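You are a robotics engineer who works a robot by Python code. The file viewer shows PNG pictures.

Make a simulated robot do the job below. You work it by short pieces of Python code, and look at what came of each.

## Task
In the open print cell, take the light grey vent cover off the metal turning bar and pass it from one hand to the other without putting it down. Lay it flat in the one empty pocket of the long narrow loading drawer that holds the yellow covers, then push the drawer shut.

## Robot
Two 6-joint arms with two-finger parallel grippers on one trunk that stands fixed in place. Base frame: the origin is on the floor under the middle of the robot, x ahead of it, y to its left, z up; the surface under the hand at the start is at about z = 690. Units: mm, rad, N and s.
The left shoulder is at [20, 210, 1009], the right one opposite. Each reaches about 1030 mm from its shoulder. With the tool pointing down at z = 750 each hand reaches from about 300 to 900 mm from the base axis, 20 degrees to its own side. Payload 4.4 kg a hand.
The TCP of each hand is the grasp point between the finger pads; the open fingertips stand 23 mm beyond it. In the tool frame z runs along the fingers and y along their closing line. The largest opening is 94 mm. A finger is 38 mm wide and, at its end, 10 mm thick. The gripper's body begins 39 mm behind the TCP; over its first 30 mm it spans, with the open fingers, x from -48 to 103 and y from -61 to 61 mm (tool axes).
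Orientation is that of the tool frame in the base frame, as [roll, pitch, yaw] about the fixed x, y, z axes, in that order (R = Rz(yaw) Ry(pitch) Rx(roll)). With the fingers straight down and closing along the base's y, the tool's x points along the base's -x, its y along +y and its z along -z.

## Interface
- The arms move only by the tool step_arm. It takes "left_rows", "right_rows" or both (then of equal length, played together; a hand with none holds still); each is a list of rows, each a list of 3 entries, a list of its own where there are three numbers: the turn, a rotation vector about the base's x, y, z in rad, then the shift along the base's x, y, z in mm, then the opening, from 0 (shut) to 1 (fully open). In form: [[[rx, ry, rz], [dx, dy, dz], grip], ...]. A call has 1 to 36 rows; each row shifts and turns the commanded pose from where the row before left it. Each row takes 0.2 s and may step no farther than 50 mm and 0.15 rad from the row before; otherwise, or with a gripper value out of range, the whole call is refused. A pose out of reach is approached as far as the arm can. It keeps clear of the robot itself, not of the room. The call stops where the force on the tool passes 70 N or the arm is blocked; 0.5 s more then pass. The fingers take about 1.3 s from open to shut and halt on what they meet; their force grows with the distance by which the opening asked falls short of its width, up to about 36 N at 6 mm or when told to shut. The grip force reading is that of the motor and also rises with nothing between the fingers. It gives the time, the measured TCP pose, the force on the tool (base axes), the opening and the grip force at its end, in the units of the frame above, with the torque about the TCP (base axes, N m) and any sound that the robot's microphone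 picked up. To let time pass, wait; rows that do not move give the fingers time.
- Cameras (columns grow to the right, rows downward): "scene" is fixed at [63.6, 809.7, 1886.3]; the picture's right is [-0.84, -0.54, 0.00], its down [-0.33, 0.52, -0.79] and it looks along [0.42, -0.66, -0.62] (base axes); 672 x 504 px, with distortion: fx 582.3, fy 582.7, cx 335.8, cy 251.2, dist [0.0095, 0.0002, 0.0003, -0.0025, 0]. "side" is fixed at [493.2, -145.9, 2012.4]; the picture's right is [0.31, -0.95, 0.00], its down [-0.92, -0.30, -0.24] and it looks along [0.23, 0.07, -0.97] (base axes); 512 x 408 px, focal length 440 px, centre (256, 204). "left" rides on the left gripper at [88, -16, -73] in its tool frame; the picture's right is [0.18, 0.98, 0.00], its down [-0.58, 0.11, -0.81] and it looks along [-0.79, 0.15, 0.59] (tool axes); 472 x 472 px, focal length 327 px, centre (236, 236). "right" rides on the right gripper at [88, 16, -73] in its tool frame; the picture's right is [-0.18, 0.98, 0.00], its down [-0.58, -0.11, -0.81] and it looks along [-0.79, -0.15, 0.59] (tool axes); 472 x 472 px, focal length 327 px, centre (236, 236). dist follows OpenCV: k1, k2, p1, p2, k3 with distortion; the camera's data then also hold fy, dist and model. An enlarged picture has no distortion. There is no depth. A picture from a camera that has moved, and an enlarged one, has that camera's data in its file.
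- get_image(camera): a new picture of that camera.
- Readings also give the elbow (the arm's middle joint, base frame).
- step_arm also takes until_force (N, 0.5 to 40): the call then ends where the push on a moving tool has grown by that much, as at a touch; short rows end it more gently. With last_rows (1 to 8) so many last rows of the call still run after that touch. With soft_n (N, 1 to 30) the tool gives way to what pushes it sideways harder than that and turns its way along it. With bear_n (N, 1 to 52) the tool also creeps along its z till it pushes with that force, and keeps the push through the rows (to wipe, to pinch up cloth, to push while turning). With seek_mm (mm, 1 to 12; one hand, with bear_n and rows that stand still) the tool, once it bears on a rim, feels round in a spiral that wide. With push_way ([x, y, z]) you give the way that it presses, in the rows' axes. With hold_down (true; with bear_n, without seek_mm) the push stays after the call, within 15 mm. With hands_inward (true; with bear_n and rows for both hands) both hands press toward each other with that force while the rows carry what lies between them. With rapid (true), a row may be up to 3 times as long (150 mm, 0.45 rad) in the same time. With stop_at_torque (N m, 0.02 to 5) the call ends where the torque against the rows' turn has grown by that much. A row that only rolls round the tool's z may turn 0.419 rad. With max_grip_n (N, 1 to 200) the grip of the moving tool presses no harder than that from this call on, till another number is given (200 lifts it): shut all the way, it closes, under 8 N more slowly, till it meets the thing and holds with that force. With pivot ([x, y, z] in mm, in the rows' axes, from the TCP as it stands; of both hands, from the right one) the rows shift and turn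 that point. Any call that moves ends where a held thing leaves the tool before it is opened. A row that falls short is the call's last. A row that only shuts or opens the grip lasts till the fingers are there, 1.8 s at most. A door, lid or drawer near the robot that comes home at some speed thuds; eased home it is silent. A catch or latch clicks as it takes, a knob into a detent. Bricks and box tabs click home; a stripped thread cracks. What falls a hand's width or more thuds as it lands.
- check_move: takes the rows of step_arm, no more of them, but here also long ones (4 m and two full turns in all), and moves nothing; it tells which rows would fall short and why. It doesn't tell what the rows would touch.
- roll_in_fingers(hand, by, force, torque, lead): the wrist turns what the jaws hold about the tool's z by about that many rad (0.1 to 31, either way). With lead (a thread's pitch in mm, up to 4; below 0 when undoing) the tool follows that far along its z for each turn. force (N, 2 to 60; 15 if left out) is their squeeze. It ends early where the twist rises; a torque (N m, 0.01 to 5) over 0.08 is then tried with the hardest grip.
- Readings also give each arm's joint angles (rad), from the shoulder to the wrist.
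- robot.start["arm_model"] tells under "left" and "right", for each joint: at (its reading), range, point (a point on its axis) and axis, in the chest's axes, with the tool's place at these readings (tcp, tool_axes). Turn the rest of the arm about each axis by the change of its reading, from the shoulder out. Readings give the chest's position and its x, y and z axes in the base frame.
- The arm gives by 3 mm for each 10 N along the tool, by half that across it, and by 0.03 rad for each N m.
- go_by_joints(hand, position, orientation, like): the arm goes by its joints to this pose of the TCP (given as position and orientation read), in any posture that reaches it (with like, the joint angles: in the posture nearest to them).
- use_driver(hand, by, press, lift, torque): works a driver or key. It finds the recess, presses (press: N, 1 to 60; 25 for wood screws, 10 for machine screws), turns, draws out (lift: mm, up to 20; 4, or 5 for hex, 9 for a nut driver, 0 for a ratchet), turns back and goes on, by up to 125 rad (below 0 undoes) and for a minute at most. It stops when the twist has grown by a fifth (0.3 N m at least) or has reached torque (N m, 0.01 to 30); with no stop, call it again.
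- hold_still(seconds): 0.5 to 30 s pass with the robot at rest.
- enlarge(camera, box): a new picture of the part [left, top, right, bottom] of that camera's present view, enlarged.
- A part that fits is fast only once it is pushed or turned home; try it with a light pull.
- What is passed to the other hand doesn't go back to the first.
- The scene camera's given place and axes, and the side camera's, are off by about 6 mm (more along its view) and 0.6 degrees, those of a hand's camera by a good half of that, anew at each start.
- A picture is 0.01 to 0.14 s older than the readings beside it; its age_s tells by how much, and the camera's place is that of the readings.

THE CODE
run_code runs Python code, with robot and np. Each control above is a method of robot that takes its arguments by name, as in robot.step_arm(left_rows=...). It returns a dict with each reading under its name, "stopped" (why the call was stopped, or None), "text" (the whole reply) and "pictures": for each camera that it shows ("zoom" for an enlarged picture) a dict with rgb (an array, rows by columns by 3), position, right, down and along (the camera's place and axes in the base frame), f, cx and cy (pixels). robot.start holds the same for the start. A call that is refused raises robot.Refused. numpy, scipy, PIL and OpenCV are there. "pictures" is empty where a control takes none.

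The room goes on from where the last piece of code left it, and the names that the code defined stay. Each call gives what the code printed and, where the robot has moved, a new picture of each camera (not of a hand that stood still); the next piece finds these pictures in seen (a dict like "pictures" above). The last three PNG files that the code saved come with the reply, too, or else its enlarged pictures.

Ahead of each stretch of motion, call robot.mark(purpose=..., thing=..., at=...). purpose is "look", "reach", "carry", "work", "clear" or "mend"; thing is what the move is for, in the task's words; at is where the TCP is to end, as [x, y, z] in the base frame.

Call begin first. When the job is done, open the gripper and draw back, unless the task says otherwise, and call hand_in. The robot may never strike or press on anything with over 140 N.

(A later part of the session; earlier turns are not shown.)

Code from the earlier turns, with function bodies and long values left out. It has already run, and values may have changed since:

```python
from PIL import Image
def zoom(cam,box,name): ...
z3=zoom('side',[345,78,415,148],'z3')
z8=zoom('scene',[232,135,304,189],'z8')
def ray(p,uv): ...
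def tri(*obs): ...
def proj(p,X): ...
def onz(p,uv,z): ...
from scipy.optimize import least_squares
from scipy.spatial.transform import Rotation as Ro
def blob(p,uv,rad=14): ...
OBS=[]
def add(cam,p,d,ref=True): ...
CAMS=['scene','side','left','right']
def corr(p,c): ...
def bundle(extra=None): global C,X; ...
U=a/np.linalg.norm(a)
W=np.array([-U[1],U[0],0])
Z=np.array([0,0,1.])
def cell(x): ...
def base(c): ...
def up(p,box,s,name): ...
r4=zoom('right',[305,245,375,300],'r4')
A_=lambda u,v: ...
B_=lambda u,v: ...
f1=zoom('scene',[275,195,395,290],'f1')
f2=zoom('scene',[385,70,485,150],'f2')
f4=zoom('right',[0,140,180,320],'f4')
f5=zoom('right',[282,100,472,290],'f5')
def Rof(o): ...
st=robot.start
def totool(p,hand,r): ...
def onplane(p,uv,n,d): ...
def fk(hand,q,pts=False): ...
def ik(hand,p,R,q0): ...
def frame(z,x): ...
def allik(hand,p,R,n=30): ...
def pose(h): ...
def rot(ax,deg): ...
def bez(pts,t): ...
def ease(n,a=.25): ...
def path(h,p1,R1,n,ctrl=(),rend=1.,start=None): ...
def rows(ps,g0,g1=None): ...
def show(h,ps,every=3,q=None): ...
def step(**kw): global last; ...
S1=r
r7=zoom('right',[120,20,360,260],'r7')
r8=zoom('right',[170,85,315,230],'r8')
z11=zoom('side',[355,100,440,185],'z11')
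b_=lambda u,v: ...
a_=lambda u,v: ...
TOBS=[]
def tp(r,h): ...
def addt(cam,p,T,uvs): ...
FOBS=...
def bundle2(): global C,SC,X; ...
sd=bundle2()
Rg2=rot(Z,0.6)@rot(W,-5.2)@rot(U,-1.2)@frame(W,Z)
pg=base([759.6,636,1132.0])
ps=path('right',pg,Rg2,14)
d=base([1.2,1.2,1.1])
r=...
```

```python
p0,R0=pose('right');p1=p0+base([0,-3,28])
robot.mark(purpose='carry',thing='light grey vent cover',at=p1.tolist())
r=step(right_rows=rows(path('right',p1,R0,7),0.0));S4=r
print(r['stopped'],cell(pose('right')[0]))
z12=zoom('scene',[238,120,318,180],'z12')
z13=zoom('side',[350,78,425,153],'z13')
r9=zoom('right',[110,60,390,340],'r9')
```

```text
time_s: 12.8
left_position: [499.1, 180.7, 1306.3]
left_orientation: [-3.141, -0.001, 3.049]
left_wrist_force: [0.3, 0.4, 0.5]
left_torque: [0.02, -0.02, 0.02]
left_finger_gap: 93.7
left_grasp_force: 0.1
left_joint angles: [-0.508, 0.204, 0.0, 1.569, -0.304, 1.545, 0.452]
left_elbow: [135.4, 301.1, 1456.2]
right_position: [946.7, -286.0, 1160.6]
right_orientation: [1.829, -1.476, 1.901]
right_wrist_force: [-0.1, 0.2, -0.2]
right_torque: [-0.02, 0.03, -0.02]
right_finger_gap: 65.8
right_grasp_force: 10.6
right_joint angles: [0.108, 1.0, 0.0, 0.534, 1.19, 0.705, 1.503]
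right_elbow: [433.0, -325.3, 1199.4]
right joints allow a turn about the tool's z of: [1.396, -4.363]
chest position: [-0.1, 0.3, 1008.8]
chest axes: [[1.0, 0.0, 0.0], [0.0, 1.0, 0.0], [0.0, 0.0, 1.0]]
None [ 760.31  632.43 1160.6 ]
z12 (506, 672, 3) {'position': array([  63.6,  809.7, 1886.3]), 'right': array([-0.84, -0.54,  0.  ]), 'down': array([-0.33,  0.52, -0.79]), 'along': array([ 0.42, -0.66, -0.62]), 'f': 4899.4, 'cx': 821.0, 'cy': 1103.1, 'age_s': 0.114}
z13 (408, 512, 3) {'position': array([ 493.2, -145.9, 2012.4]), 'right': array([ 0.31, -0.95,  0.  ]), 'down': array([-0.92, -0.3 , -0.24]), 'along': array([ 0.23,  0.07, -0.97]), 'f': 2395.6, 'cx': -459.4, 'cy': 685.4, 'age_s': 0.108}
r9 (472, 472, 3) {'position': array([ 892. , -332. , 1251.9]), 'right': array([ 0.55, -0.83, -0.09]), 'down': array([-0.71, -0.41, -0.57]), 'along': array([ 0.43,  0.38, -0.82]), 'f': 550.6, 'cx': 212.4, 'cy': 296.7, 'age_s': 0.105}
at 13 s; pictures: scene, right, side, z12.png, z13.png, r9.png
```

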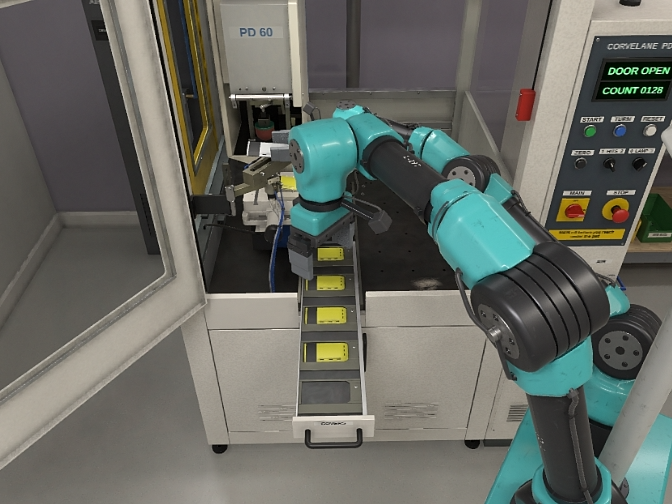

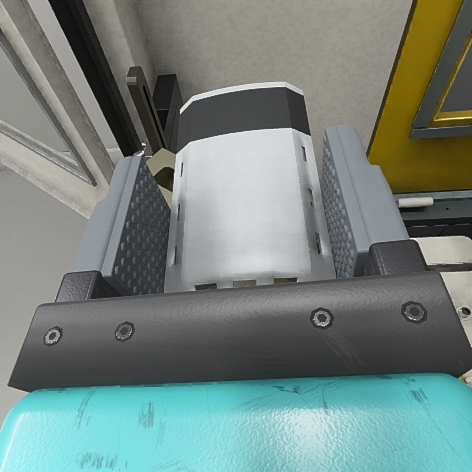

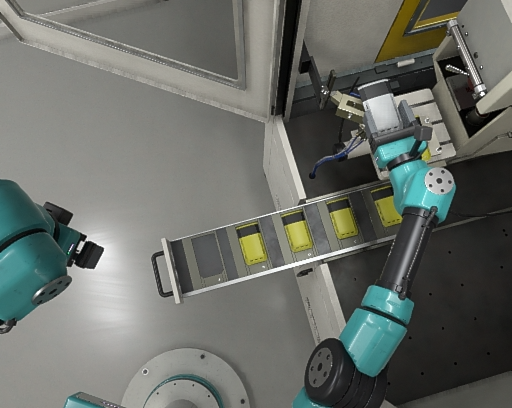

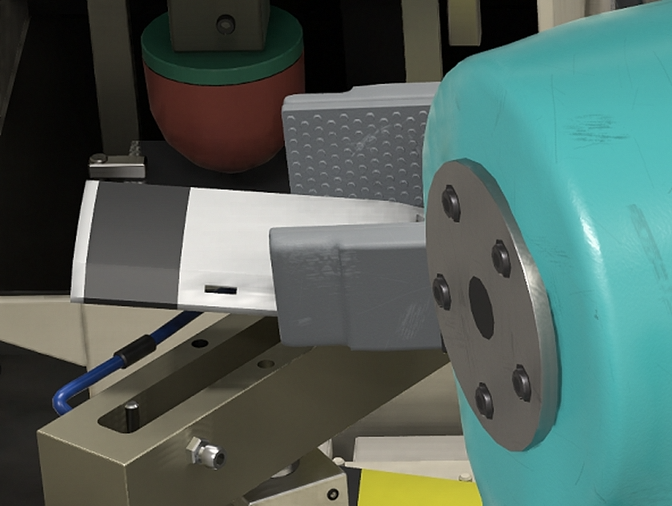

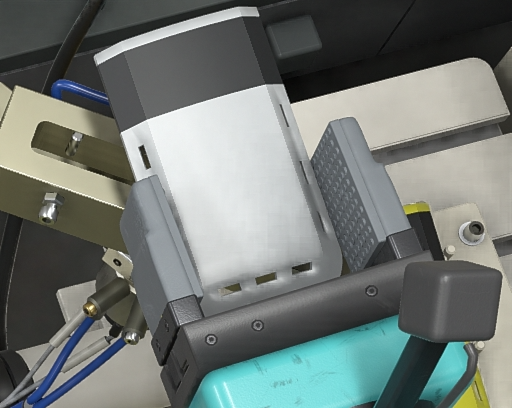

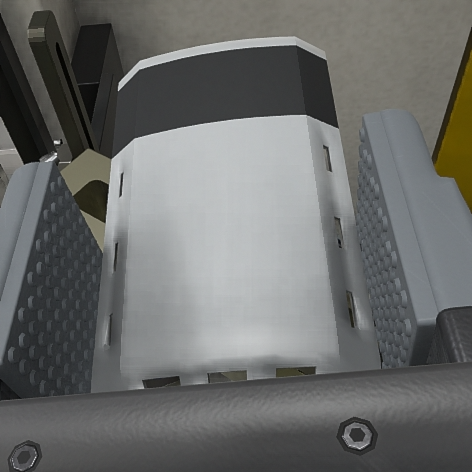

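```python
E=np.array([X[k] for k in['vc1','vc2','be1','be2','de1','de2']]);n=np.linalg.svd(E-E.mean(0))[2][2];n*=np.sign(n[2])
ey=(X['de1']+X['de2']+X['be1']+X['be2'])/4-(X['vc1']+X['vc2'])/2;ey-=n*(ey@n);ey/=np.linalg.norm(ey);Rc0=np.stack([np.cross(ey,n),ey,n],1)
o=(X['vc1']+X['vc2'])/2;o=o-n*((o-E.mean(0))@n)-2*n
for k in['vc1','vc2','be1','be2','de1','de2','bc1','bc2','dc2','g_e1','g_e2','g_e3','g_s1','g_s2','g_s3']:print(k,Rc0.T@(X[k]-o))
M=dict(vc1=(-26.7,0,2),vc2=(26.7,0,2),be1=(-33.2,82.8,2),be2=(33.2,82.8,2),de1=(-33.2,116,2),de2=(33.2,116,2))
for k in['bc1','bc2','dc2','g_e1','g_e2','g_e3','g_s1','g_s2','g_s3']:M[k.replace('g_','')]=tuple(Rc0.T@(X[k]-o))
hb=(M['bc1'][2]+M['bc2'][2]+M['dc2'][2])/3
M.update(bc1=(-24.2,82.8,hb),bc2=(24.2,82.8,hb),dc1=(-24.2,116,hb),dc2=(24.2,116,hb))
for i in'123':M['t'+i]=(-M['s'+i][0],)+M['s'+i][1:]
def fitcover(views,p0,R0):
    vs=[(corr(p,C[cam]),d) for cam,p,d in views]
    def res(v):
        R=Ro.from_rotvec(v[3:]).as_matrix()@R0;r=[]
        for q,d in vs:
            for k,uv in d.items():
                x=v[:3]+R@np.array(M[k]);dist=(x-q['position'])@q['along']
                r.extend((proj(q,x)-np.array(uv)-.5)/np.hypot(.7,.3*q['f']/dist))
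        return np.array(r)
    s=least_squares(res,np.r_[p0,0,0,0],x_scale=[1,1,1,.01,.01,.01],loss='soft_l1',f_scale=2)
    print('fit res',res(s.x).round(1))
    return s.x[:3],Ro.from_rotvec(s.x[3:]).as_matrix()@R0
RV=dict(be1=(111,159),be2=(340,128),bc1=(134,139),bc2=(306,114),dc1=(138,61),dc2=(296,37),de1=(119,81),de2=(326,52),s1=(121,184),s2=(116,255),t1=(327,158),t2=(339,232),t3=(351,308))
pc,Rc=fitcover([('right',r9,RV),('side',z13,dict(de1=(93,54),dc2=(239,6),de2=(258,7),be1=(120,132),bc1=(146,118),bc2=(264,84),be2=(283,84),s1=(144,157),e1=(230,289),e2=(266,278),e3=(302,268))),
 ('scene',z12,dict(de1=(70,297),dc2=(86,180),bc2=(189,187),be1=(177,305),s1=(220,289)))],o+28*Z,Rc0)
pr,Rr=pose('right');inR=(Rr.T@(pc-pr),Rr.T@Rc);print('cover',cell(pc),[cell(Rc[:,i]) for i in range(3)]);print('in right',inR[0],'\n',inR[1].round(3))
RC=np.stack([U,W,Z],1)
# handover: cover level, vent end at ho
ho=base([330,464,900])
Rr1=RC@inR[1].T;pr1=ho-Rr1@inR[0]
N=30
psR=path('right',pr1,Rr1,N,ctrl=[base([680,560,1175]),base([520,490,915])])
qR=show('right',psR)
RL=frame(-Z,W);pl1=ho+RC@np.array([0,76,23+32])
psL=path('left',pl1,RL,N,ctrl=[base([170,540,1230]),base([320,545,1100])])
qL=show('left',psL)
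```

```text
vc1 [-26.72   0.01   2.1 ]
vc2 [26.72 -0.01  1.7 ]
be1 [-33.15  83.11   2.04]
be2 [33.06 82.75  2.64]
de1 [-33.35 116.07   1.9 ]
de2 [ 33.44 116.34   1.62]
bc1 [-23.83  83.29   8.91]
bc2 [24.56 83.4   8.49]
dc2 [ 24.32 116.37   8.7 ]
g_e1 [-14.69   9.42   7.94]
g_e2 [-0.19  9.37  8.52]
g_e3 [14.28  9.32  8.02]
g_s1 [-28.64  69.91   5.54]
g_s2 [-28.42  45.97   5.34]
g_s3 [-28.55  24.86   5.24]
fit res [ 0.9 -0.1 -1.   0.7  0.8 -0.3  0.2  1.   1.7 -0.3 -0.8 -0.3 -0.1  0.9 -1.  -0.8 -0.3 -0.9  0.1  0.   0.9 -0.9  0.1 -0.8  0.6 -0.6  1.2  0.6 -0.6
  0.3 -1.9 -0.4  0.5  0.4  0.1  1.8  1.4  0.5 -0.   0.2 -0.2 -0.5 -1.2 -0.  -0.7 -0.  -1.  -0.2 -0.  -0.5 -0.1 -0.   1.3  0.5  0.2 -0.9  0.   0.2]
cover [ 762.9   606.3  1138.37] [array([1.  , 0.01, 0.07]), array([-0.02,  0.99,  0.1 ]), array([-0.07, -0.11,  0.99])]
in right [-22.99   0.39 -25.59] 
 [[-0.02  0.13  0.99]
 [ 1.   -0.    0.02]
 [ 0.    0.99 -0.13]]
0 tcp [ 760.  632. 1161.] wr [ 761.  455. 1165.] el [ 511.  182. 1198.] [0.11 1.   0.   0.53 1.19 0.7  1.5 ] 0.0
3 tcp [ 751.  624. 1161.] wr [ 752.  447. 1166.] el [ 510.  169. 1217.] [0.11 0.95 0.   0.63 1.24 0.68 1.43] 0.0
6 tcp [ 724.  603. 1153.] wr [ 724.  427. 1160.] el [ 506.  140. 1254.] [0.12 0.85 0.   0.86 1.38 0.65 1.25] 0.0
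9 tcp [ 684.  579. 1127.] wr [ 684.  402. 1136.] el [ 503.  113. 1283.] [0.13 0.77 0.   1.11 1.58 0.65 1.  ] 0.0
12 tcp [ 638.  555. 1088.] wr [ 638.  378. 1100.] el [ 501.   95. 1298.] [0.14 0.72 0.   1.35 1.8  0.67 0.72] 0.0
15 tcp [ 586.  534. 1044.] wr [ 586.  358. 1057.] el [ 501.   89. 1301.] [0.15 0.71 0.   1.56 2.   0.73 0.45] 0.0
18 tcp [530. 517. 999.] wr [ 529.  341. 1014.] el [ 503.   96. 1295.] [0.15 0.73 0.   1.75 2.19 0.83 0.2 ] 0.0
21 tcp [469. 504. 959.] wr [468. 327. 977.] el [ 501.  115. 1283.] [ 0.12  0.77  0.    1.92  2.35  0.94 -0.01] 0.0
24 tcp [404. 495. 931.] wr [404. 319. 951.] el [ 491.  144. 1270.] [ 0.07  0.82  0.    2.05  2.49  1.06 -0.17] 0.0
27 tcp [350. 492. 920.] wr [350. 317. 942.] el [ 472.  170. 1265.] [-0.01  0.86  0.    2.14  2.61  1.14 -0.26] 0.0
30 tcp [329. 492. 919.] wr [328. 317. 942.] el [ 462.  180. 1266.] [-0.04  0.88  0.    2.17  2.66  1.17 -0.28] 0.0
0 tcp [ 124.  516. 1306.] wr [ 124.  516. 1483.] el [-175.  282. 1454.] [-0.51  0.21  0.    1.57 -0.3   1.55  0.45] 0.0
3 tcp [ 130.  519. 1298.] wr [ 130.  519. 1475.] el [-171.  285. 1453.] [-0.5   0.22  0.    1.58 -0.3   1.53  0.36] 0.0
6 tcp [ 148.  525. 1273.] wr [ 148.  525. 1450.] el [-155.  293. 1450.] [-0.49  0.26  0.    1.6  -0.31  1.47  0.13] 0.0
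9 tcp [ 176.  531. 1238.] wr [ 176.  531. 1415.] el [-130.  305. 1444.] [-0.49  0.32  0.    1.62 -0.31  1.39 -0.15] 0.0
12 tcp [ 208.  536. 1199.] wr [ 208.  536. 1376.] el [-100.  318. 1435.] [-0.48  0.39  0.    1.63 -0.32  1.31 -0.43] 0.0
15 tcp [ 241.  539. 1156.] wr [ 241.  539. 1333.] el [ -67.  332. 1423.] [-0.48  0.47  0.    1.63 -0.33  1.23 -0.7 ] 0.0
18 tcp [ 272.  541. 1111.] wr [ 272.  541. 1288.] el [ -33.  345. 1406.] [-0.48  0.55  0.    1.63 -0.34  1.14 -0.98] 0.0
21 tcp [ 299.  542. 1063.] wr [ 299.  542. 1240.] el [  -1.  357. 1387.] [-0.47  0.64  0.    1.64 -0.36  1.06 -1.25] 0.0
24 tcp [ 319.  541. 1013.] wr [ 319.  541. 1190.] el [  28.  369. 1366.] [-0.46  0.72  0.    1.65 -0.38  0.97 -1.52] 0.0
27 tcp [328. 541. 971.] wr [ 328.  540. 1148.] el [  47.  378. 1349.] [-0.45  0.77  0.    1.67 -0.41  0.9  -1.73] 0.0
30 tcp [330. 540. 955.] wr [ 330.  540. 1132.] el [  53.  382. 1342.] [-0.44  0.79  0.    1.68 -0.42  0.87 -1.81] 0.0
at 13 s; pictures: none, as the robot has not moved
```

```python
ho=base([345,464,890])
pr1=ho-Rr1@inR[0]
psR=path('right',pr1,Rr1,N,ctrl=[base([680,560,1175]),base([520,490,905])])
pl1=ho+RC@np.array([0,79,23+30])
psL=path('left',pl1,RL,N,ctrl=[base([180,540,1230]),base([335,547,1090])])
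rR,rL=rows(psR,0.0),rows(psL,1.0,0.86)
print(robot.check_move(right_rows=rR,left_rows=rL)['text'])
robot.mark(purpose='carry',thing='light grey vent cover',at=pr1.tolist())
r=step(right_rows=rR,left_rows=rL);S5=r
print(r['stopped'],cell(pose('right')[0]),cell(pose('left')[0]))
z14=zoom('scene',[285,265,385,340],'z14')
r10=zoom('right',[110,60,390,340],'r10')
l3=zoom('left',[100,60,380,340],'l3')
```

```text
every row is in reach
time_s: 19.3
left_position: [641.5, 11.2, 942.7]
left_orientation: [-3.142, -0.001, 0.588]
left_wrist_force: [-0.2, 0.1, 0.5]
left_torque: [0.03, 0.01, -0.02]
left_finger_gap: 81.1
left_grasp_force: 0.1
left_joint angles: [-0.443, 0.834, 0.0, 1.639, -0.417, 0.867, -1.806]
left_elbow: [356.2, 154.7, 1329.8]
right_position: [601.2, -16.1, 909.9]
right_orientation: [2.995, -1.443, 0.724]
right_wrist_force: [0.3, 0.4, -0.4]
right_torque: [0.01, 0.01, 0.04]
right_finger_gap: 65.8
right_grasp_force: 10.4
right_joint angles: [-0.009, 0.892, 0.0, 2.143, 2.62, 1.169, -0.269]
right_elbow: [409.3, -296.1, 1256.0]
left joints allow a turn about the tool's z of: [1.047, -4.712]
right joints allow a turn about the tool's z of: [3.142, -2.618]
chest position: [-0.1, 0.3, 1008.8]
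chest axes: [[1.0, 0.0, 0.0], [0.0, 1.0, 0.0], [0.0, 0.0, 1.0]]
None [344.7  492.83 909.9 ] [344.13 541.5  942.7 ]
z14 (506, 672, 3) {'position': array([  63.6,  809.7, 1886.3]), 'right': array([-0.84, -0.54,  0.  ]), 'down': array([-0.33,  0.52, -0.79]), 'along': array([ 0.42, -0.66, -0.62]), 'f': 3912.4, 'cx': 340.8, 'cy': -91.7, 'age_s': 0.105}
r10 (472, 472, 3) {'position': array([ 557.9,  -62.6, 1006.7]), 'right': array([ 0.52, -0.84, -0.17]), 'down': array([-0.78, -0.39, -0.48]), 'along': array([ 0.34,  0.38, -0.86]), 'f': 550.6, 'cx': 212.4, 'cy': 296.7, 'age_s': 0.097}
l3 (472, 472, 3) {'position': array([ 706.4,   73.4, 1014.6]), 'right': array([ 0.7 , -0.72, -0.  ]), 'down': array([-0.42, -0.41,  0.81]), 'along': array([-0.58, -0.56, -0.59]), 'f': 550.6, 'cx': 229.3, 'cy': 296.7, 'age_s': 0.117}
at 19 s; pictures: scene, right, left, side, z14.png, r10.png, l3.png
```

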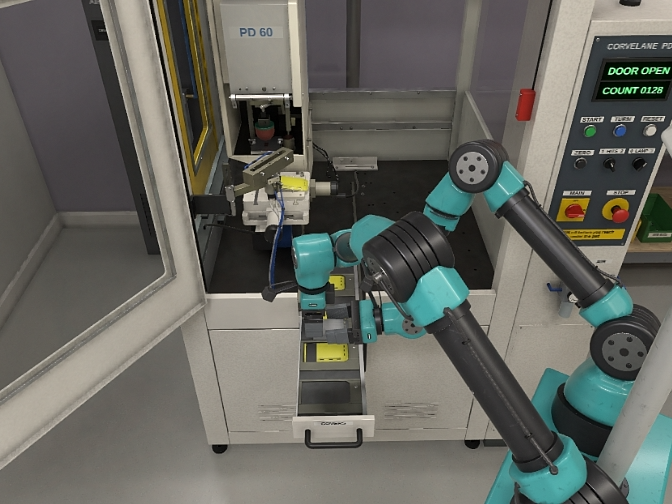

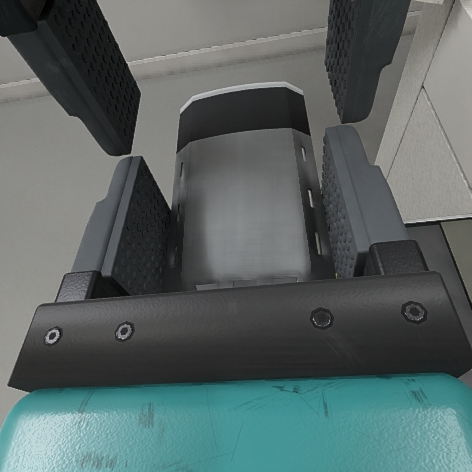

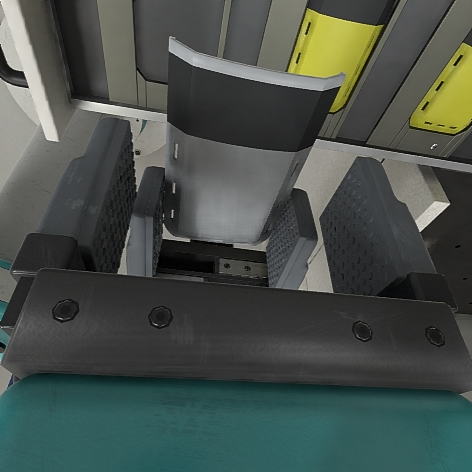

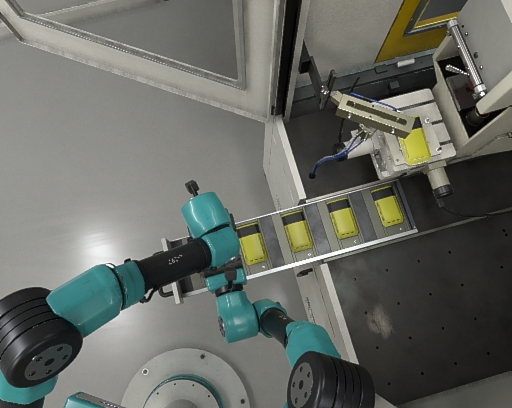

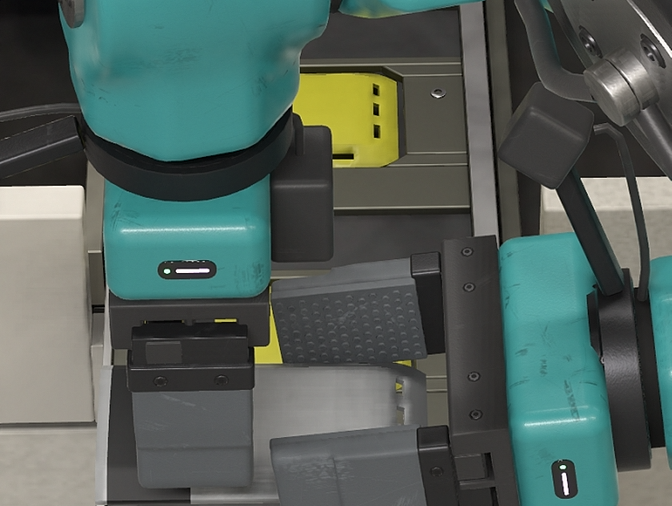

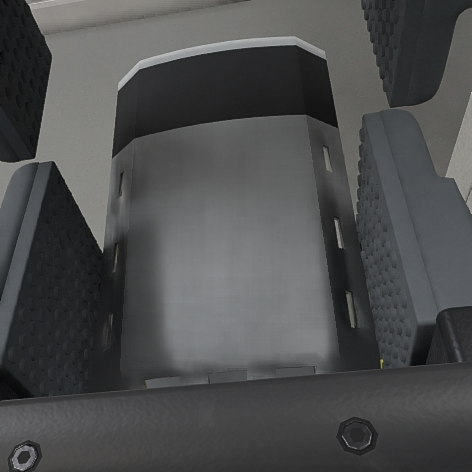

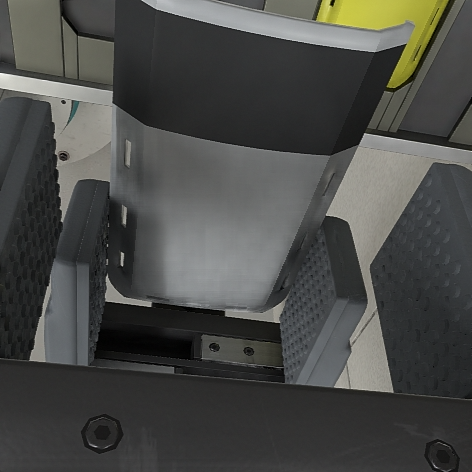

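```python
l4=zoom('left',[150,20,360,230],'l4')
l5=zoom('left',[282,0,472,190],'l5')
l6=zoom('left',[20,0,220,200],'l6')
```

```text
l4 (472, 472, 3) {'position': array([ 706.4,   73.4, 1014.6]), 'right': array([ 0.7 , -0.72, -0.  ]), 'down': array([-0.42, -0.41,  0.81]), 'along': array([-0.58, -0.56, -0.59]), 'f': 734.1, 'cx': 193.3, 'cy': 485.5, 'age_s': 0.117}
l5 (472, 472, 3) {'position': array([ 706.4,   73.4, 1014.6]), 'right': array([ 0.7 , -0.72, -0.  ]), 'down': array([-0.42, -0.41,  0.81]), 'along': array([-0.58, -0.56, -0.59]), 'f': 811.4, 'cx': -114.3, 'cy': 586.3, 'age_s': 0.117}
l6 (472, 472, 3) {'position': array([ 706.4,   73.4, 1014.6]), 'right': array([ 0.7 , -0.72, -0.  ]), 'down': array([-0.42, -0.41,  0.81]), 'along': array([-0.58, -0.56, -0.59]), 'f': 770.8, 'cx': 509.8, 'cy': 557.0, 'age_s': 0.117}
at 19 s; pictures: l4.png, l5.png, l6.png
```

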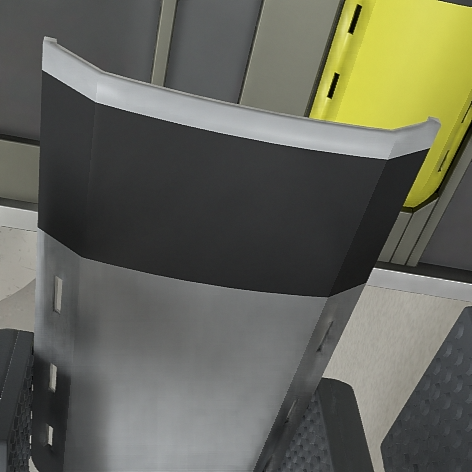

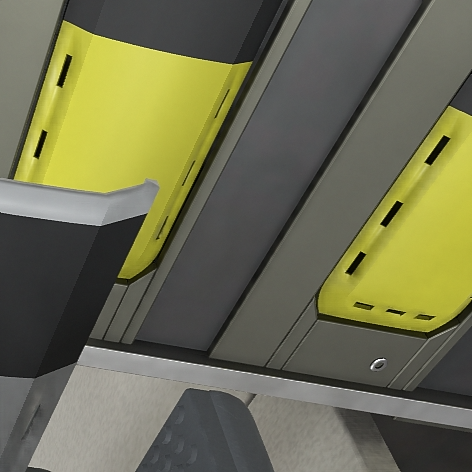

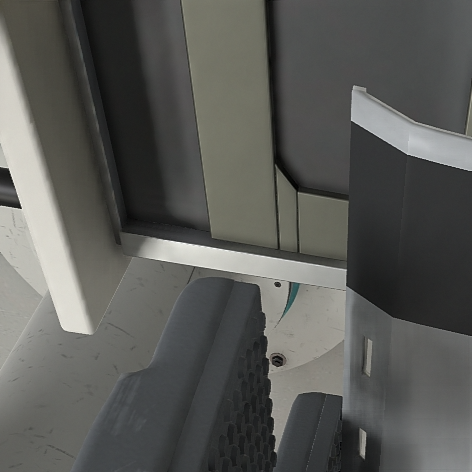

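```python
r11=zoom('right',[70,0,400,330],'r11')
def bright(p,name,g=.5):Image.fromarray((255*(p['rgb']/255.)**g).astype(np.uint8)).resize((p['rgb'].shape[1]*2,p['rgb'].shape[0]*2),Image.BICUBIC).save(name+'.png')
bright(r11,'r11')
z15=zoom('scene',[280,290,390,372],'z15');bright(z15,'z15',.7)
l7=zoom('left',[80,0,410,330],'l7');bright(l7,'l7',.6)
```

```text
r11 (472, 472, 3) {'position': array([ 557.9,  -62.6, 1006.7]), 'right': array([ 0.52, -0.84, -0.17]), 'down': array([-0.78, -0.39, -0.48]), 'along': array([ 0.34,  0.38, -0.86]), 'f': 467.2, 'cx': 237.4, 'cy': 337.6, 'age_s': 0.097}
z15 (506, 672, 3) {'position': array([  63.6,  809.7, 1886.3]), 'right': array([-0.84, -0.54,  0.  ]), 'down': array([-0.33,  0.52, -0.79]), 'along': array([ 0.42, -0.66, -0.62]), 'f': 3555.7, 'cx': 340.4, 'cy': -234.0, 'age_s': 0.105}
l7 (472, 472, 3) {'position': array([ 706.4,   73.4, 1014.6]), 'right': array([ 0.7 , -0.72, -0.  ]), 'down': array([-0.42, -0.41,  0.81]), 'along': array([-0.58, -0.56, -0.59]), 'f': 467.2, 'cx': 223.1, 'cy': 337.6, 'age_s': 0.117}
at 19 s; pictures: r11.png, z15.png, l7.png
```

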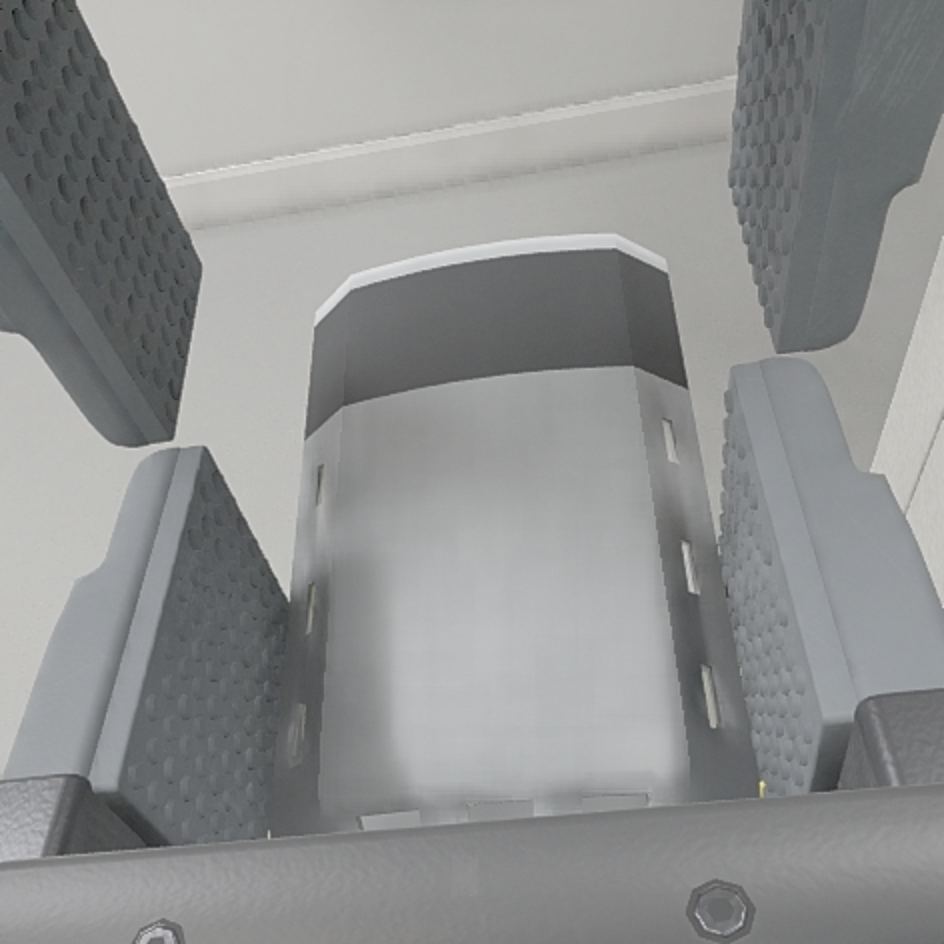

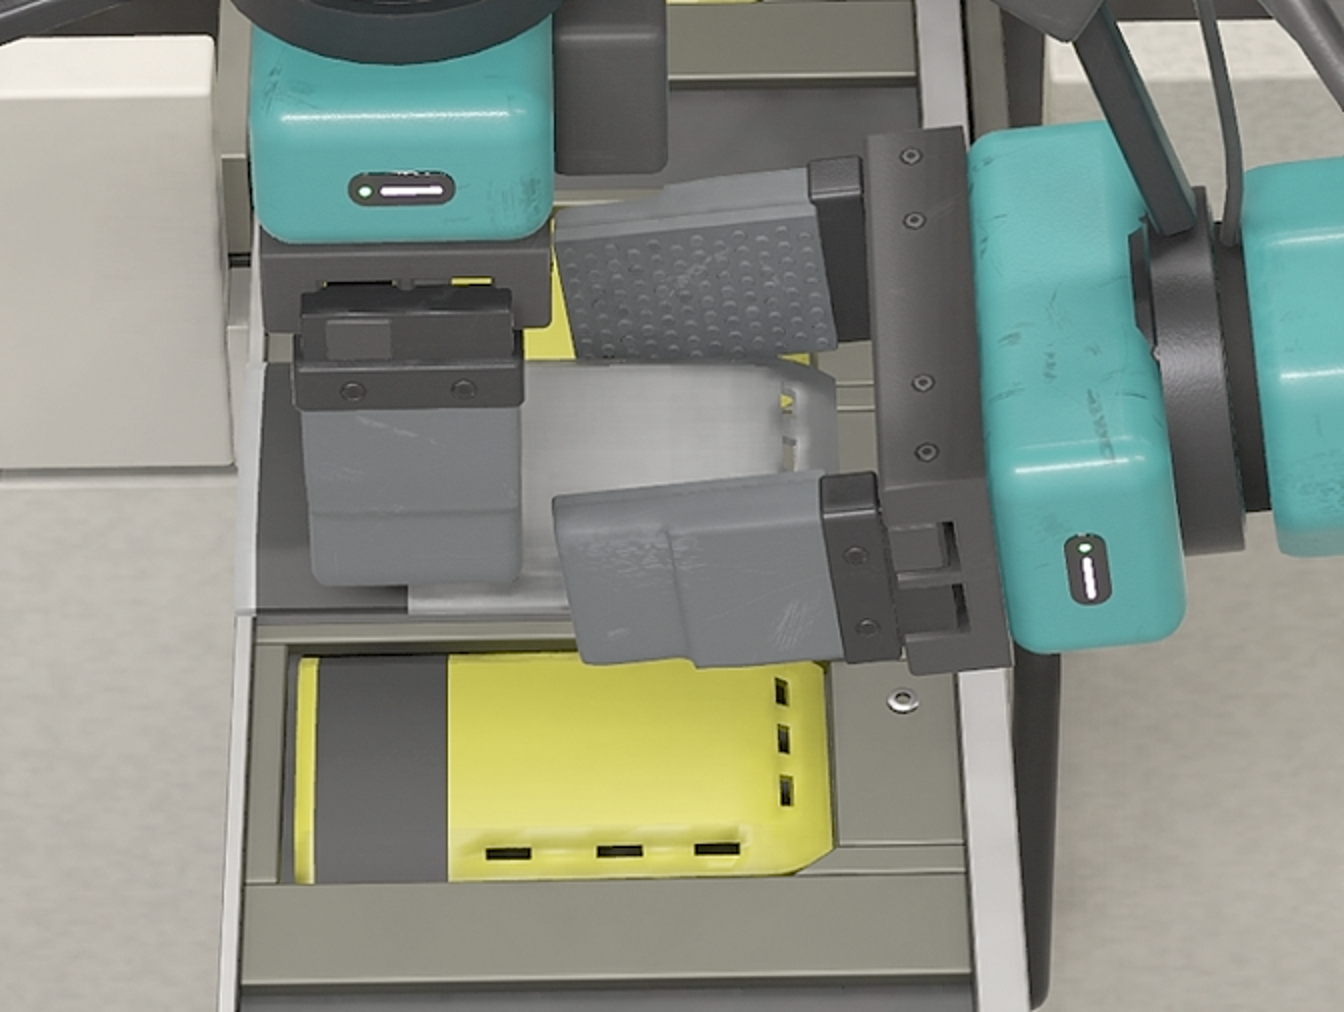

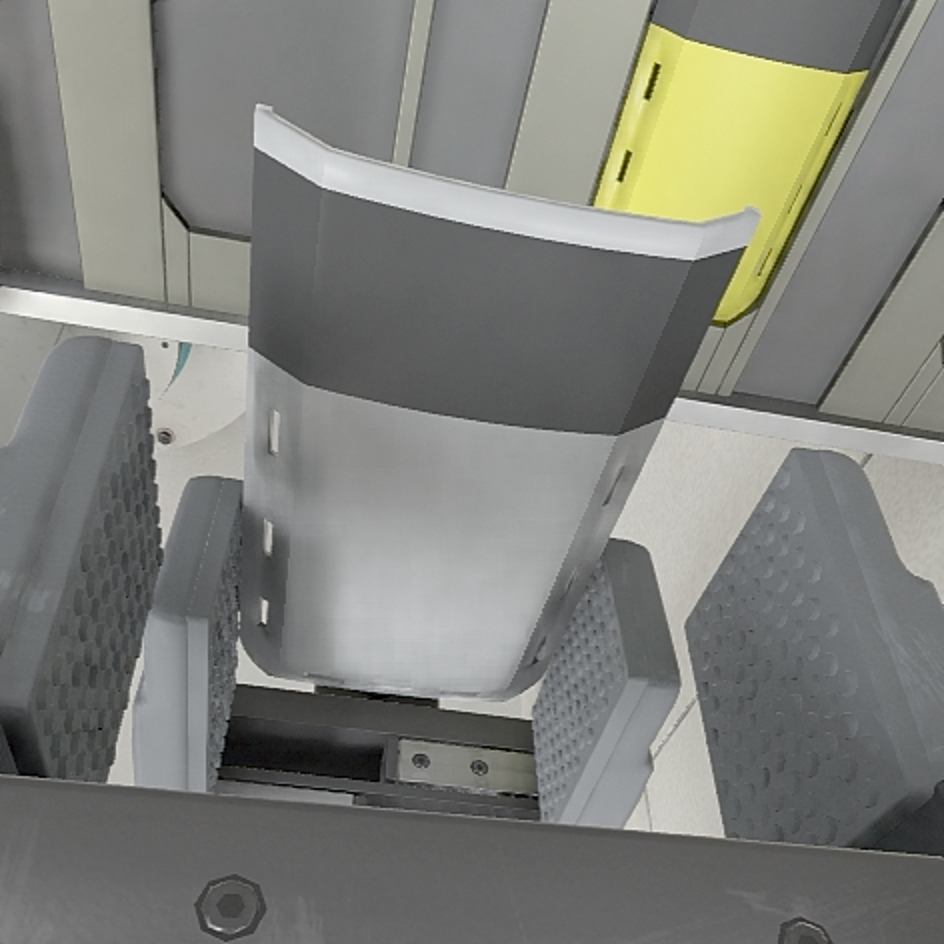

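```python
h2=lambda u,v:(u/2-.5,v/2-.5)
LV=dict(be1=(38,227),bc1=(84,258),bc2=(329,297),be2=(366,283),de1=(43,42),de2=(440,124),s1=(58.5,294),s2=(53,378),s3=(50,436))
SV=dict(de1=h2(236,609),dc2=h2(249,364),be1=h2(408,612))
add('left',l4,{'h_'+k:v for k,v in LV.items()},False)
add('right',r10,{'h_'+k:v for k,v in RV.items()},False)
add('scene',z15,{'h_'+k:v for k,v in SV.items()},False)
add('left',l5,dict(y1_s1=(64,71),y1_s2=(40,144),y2_s1=(437,150),y2_s2=(392,213),y2_s3=(355,263),y2_e1=(363,306),y2_e2=(395,312),y2_e3=(425,317),screw2=(378,365)),False)
add('left',l6,dict(pk4=(275,163),pk1=(298,192)),False)
addt('scene',z15,tp(S5,'right'),[h2(927,452),h2(923,382),h2(914,220),h2(910,156)])
TL=tp(S5,'left');g=41.0
FOBS+=[('right',r11,TL,[17.5,-g,22.3],h2(202,267)),('right',r11,TL,[-17.5,-g,22.3],h2(174,440)),('right',r11,TL,[17.5,g,22.3],h2(730,183)),('right',r11,TL,[-17.5,g,22.3],h2(778,351)),
('left',l7,TL,[17.5,-g,22.3],h2(141,346)),('left',l7,TL,[17.5,g,22.3],h2(794,450)),('left',l7,TL,[-17.5,g,22.3],h2(685,625)),('left',l7,TL,[-17.5,-g,22.3],h2(161,555))]
sd=bundle2()
for k in X:
    if k[:2] in('h_','pk','sc','y1','fr'):print(k,cell(X[k]),sd[k])
pc,Rc=fitcover([('right',r10,RV),('left',l4,LV),('scene',z15,SV)],ho,RC)
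print('cover',cell(pc),[cell(Rc[:,i])*57.3 for i in range(3)])
pr,Rr=pose('right');print('predicted',cell(pr+Rr@inR[0]),[cell((Rr@inR[1])[:,i])*57.3 for i in range(3)])
print('left',cell(TL[0]),[cell(TL[1][:,i])*57.3 for i in range(3)])
print('grip point',cell(pc+Rc@np.array([0,78,0])))
```

```text
rms 0.6537862910143521 screws [ 27.4  -50.29  21.38  38.95]
bad ('side', 'steel') [-0.38  2.5 ]
bad ('side', 'nip') [-0.74  2.75]
bad ('scene', 'h_be1') [ 0.75 -2.83]
bad ('right', 2) [ 2.2  -0.51]
bad ('right', 3) [ 2.67 -1.  ]
bad ('scene', 3) [2.22 0.65]
bad ('side', [17.5, -42, 22.3]) [ 0.25 -2.45]
bad ('side', [17.5, 42, 22.3]) [-0.86 -2.15]
bad ('side', [-17.5, 42, 22.3]) [-1.26 -2.19]
bad ('left', [17.5, 41.0, 22.3]) [-2.06  0.68]
scene [-3.13 -7.45  6.77] [ 0.29 -0.27  0.16]
side [ 0.63 -2.69  5.05] [-0.33  0.01 -0.09]
left [-1.34  1.15 -3.01] [ 0.24 -0.09  0.05]
right [-0.86 -1.15 -4.36] [-0.22  0.14 -0.21]
screw0 [314.07 442.35 720.31] [0.41 0.46 0.86]
screw1 [448.17 442.24 720.4 ] [0.43 0.49 0.88]
pk1 [273.69 458.06 718.65] [0.31 0.29 0.58]
pk2 [327.67 458.05 718.45] [0.42 0.46 0.86]
pk3 [335.14 467.62 718.28] [0.42 0.46 0.87]
pk4 [265.22 467.57 718.47] [0.33 0.29 0.61]
pk5 [265.78 578.65 718.02] [0.45 0.42 0.87]
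pk6 [335.39 579.   717.65] [0.45 0.44 0.88]
y1_e1 [420.17 469.15 722.56] [0.43 0.48 0.87]
y1_e2 [434.41 469.28 723.32] [0.44 0.48 0.88]
y1_e3 [448.85 469.33 722.73] [0.44 0.48 0.88]
y1_s1 [405.7  529.6  720.03] [0.27 0.33 0.71]
y1_s2 [405.97 505.51 719.89] [0.27 0.34 0.69]
y1_s3 [406.16 484.17 720.13] [0.44 0.47 0.88]
screw2 [588.13 442.29 719.88] [0.4  0.65 0.86]
screw3 [730.01 442.84 720.11] [0.58 0.61 1.07]
screw4 [871.64 442.72 720.65] [0.73 0.78 1.18]
front1 [187.04 594.92 759.97] [0.58 0.53 1.09]
front2 [187.41 405.93 760.43] [0.5  0.58 1.07]
h_be1 [312.83 544.58 894.72] [0.28 0.27 0.38]
h_bc1 [322.24 544.14 901.91] [0.3  0.28 0.35]
h_bc2 [370.11 544.2  902.11] [0.3  0.3  0.35]
h_be2 [379.09 543.94 895.44] [0.31 0.31 0.37]
h_de1 [313.15 577.62 895.04] [0.27 0.26 0.36]
h_de2 [379.34 576.88 894.68] [0.3  0.31 0.38]
h_s1 [317.79 531.7  898.13] [0.31 0.29 0.36]
h_s2 [317.8  507.92 898.58] [0.31 0.31 0.37]
h_dc2 [370.82 576.52 902.13] [0.43 0.32 0.47]
fit res [-0.7  0.6 -0.2  0.9 -0.7  0.1  0.5  1.   0.7 -0.2 -0.4 -0.8 -1.1  1.4 -0.2 -1.1 -2.  -0.1 -2.   1.3  1.3 -0.6  0.5  0.2  1.   1.2  0.3 -0.7 -0.7
 -1.4  0.6 -0.   1.5 -0.2  0.9 -0.9  2.1  0.2 -0.8  0.8  0.  -0.1 -0.9  0.4 -0.1 -0.7 -1.3  2.1  1.  -3.1]
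cover [345.5  461.4  893.31] [array([57.3 , -0.45,  0.23]), array([ 0.45, 57.3 , -0.2 ]), array([-0.23,  0.2 , 57.3 ])]
predicted [345.32 464.54 890.33] [array([57.3 , -0.2 , -0.15]), array([ 0.2 , 57.3 ,  0.15]), array([ 0.15, -0.15, 57.3 ])]
left [344.13 541.5  942.7 ] [array([-0.25, 57.3 ,  0.06]), array([57.3 ,  0.25,  0.02]), array([  0.02,   0.06, -57.3 ])]
grip point [346.12 539.39 893.04]
at 19 s; pictures: none, as the robot has not moved
```

```python
p0,R0=pose('left');p1=p0+base([1.5,0.3,-29.3]);R1=rot(Z,-0.5)@R0
robot.mark(purpose='reach',thing='light grey vent cover',at=p1.tolist())
r=step(left_rows=rows(path('left',p1,R1,8),0.86,0.77),until_force=4);S6=r
print(r['stopped'],cell(pose('right')[0]),cell(pose('left')[0]))
z16=zoom('scene',[290,305,350,350],'z16');bright(z16,'z16',.7)
l8=zoom('left',[90,0,420,330],'l8');bright(l8,'l8',.6)
r12=zoom('right',[120,40,360,280],'r12');bright(r12,'r12',.5)
```

```text
time_s: 21.3
left_position: [644.3, 10.1, 912.6]
left_orientation: [3.141, 0.002, 0.581]
left_wrist_force: [-0.2, 0.4, -0.1]
left_torque: [0.0, 0.02, 0.01]
left_finger_gap: 72.0
left_grasp_force: 0.1
left_joint angles: [-0.429, 0.874, 0.0, 1.651, -0.442, 0.819, -1.796]
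left_elbow: [370.6, 151.2, 1316.4]
right_position: [601.3, -16.4, 909.8]
right_orientation: [2.998, -1.444, 0.725]
right_wrist_force: [-0.1, -0.3, 0.7]
right_torque: [0.03, 0.0, 0.02]
right_finger_gap: 65.8
right_grasp_force: 10.6
right_joint angles: [-0.009, 0.89, 0.0, 2.143, 2.62, 1.169, -0.269]
right_elbow: [409.3, -296.1, 1256.0]
left joints allow a turn about the tool's z of: [1.222, -4.712]
chest position: [-0.1, 0.3, 1008.8]
chest axes: [[1.0, 0.0, 0.0], [0.0, 1.0, 0.0], [0.0, 0.0, 1.0]]
None [345.01 492.75 909.8 ] [346.59 543.23 912.6 ]
z16 (506, 672, 3) {'position': array([  63.6,  809.7, 1886.3]), 'right': array([-0.84, -0.54,  0.  ]), 'down': array([-0.33,  0.52, -0.79]), 'along': array([ 0.42, -0.66, -0.62]), 'f': 6525.9, 'cx': 512.3, 'cy': -601.6, 'age_s': 0.114}
l8 (472, 472, 3) {'position': array([708.1,  71.4, 987.2]), 'right': array([ 0.69, -0.72, -0.  ]), 'down': array([-0.42, -0.41,  0.81]), 'along': array([-0.58, -0.56, -0.59]), 'f': 467.2, 'cx': 208.8, 'cy': 337.6, 'age_s': 0.092}
r12 (472, 472, 3) {'position': array([ 558. ,  -62.8, 1006.6]), 'right': array([ 0.52, -0.84, -0.17]), 'down': array([-0.78, -0.39, -0.48]), 'along': array([ 0.34,  0.38, -0.86]), 'f': 642.3, 'cx': 228.1, 'cy': 385.5, 'age_s': 0.105}
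at 21 s; pictures: scene, left, side, z16.png, l8.png, r12.png
```

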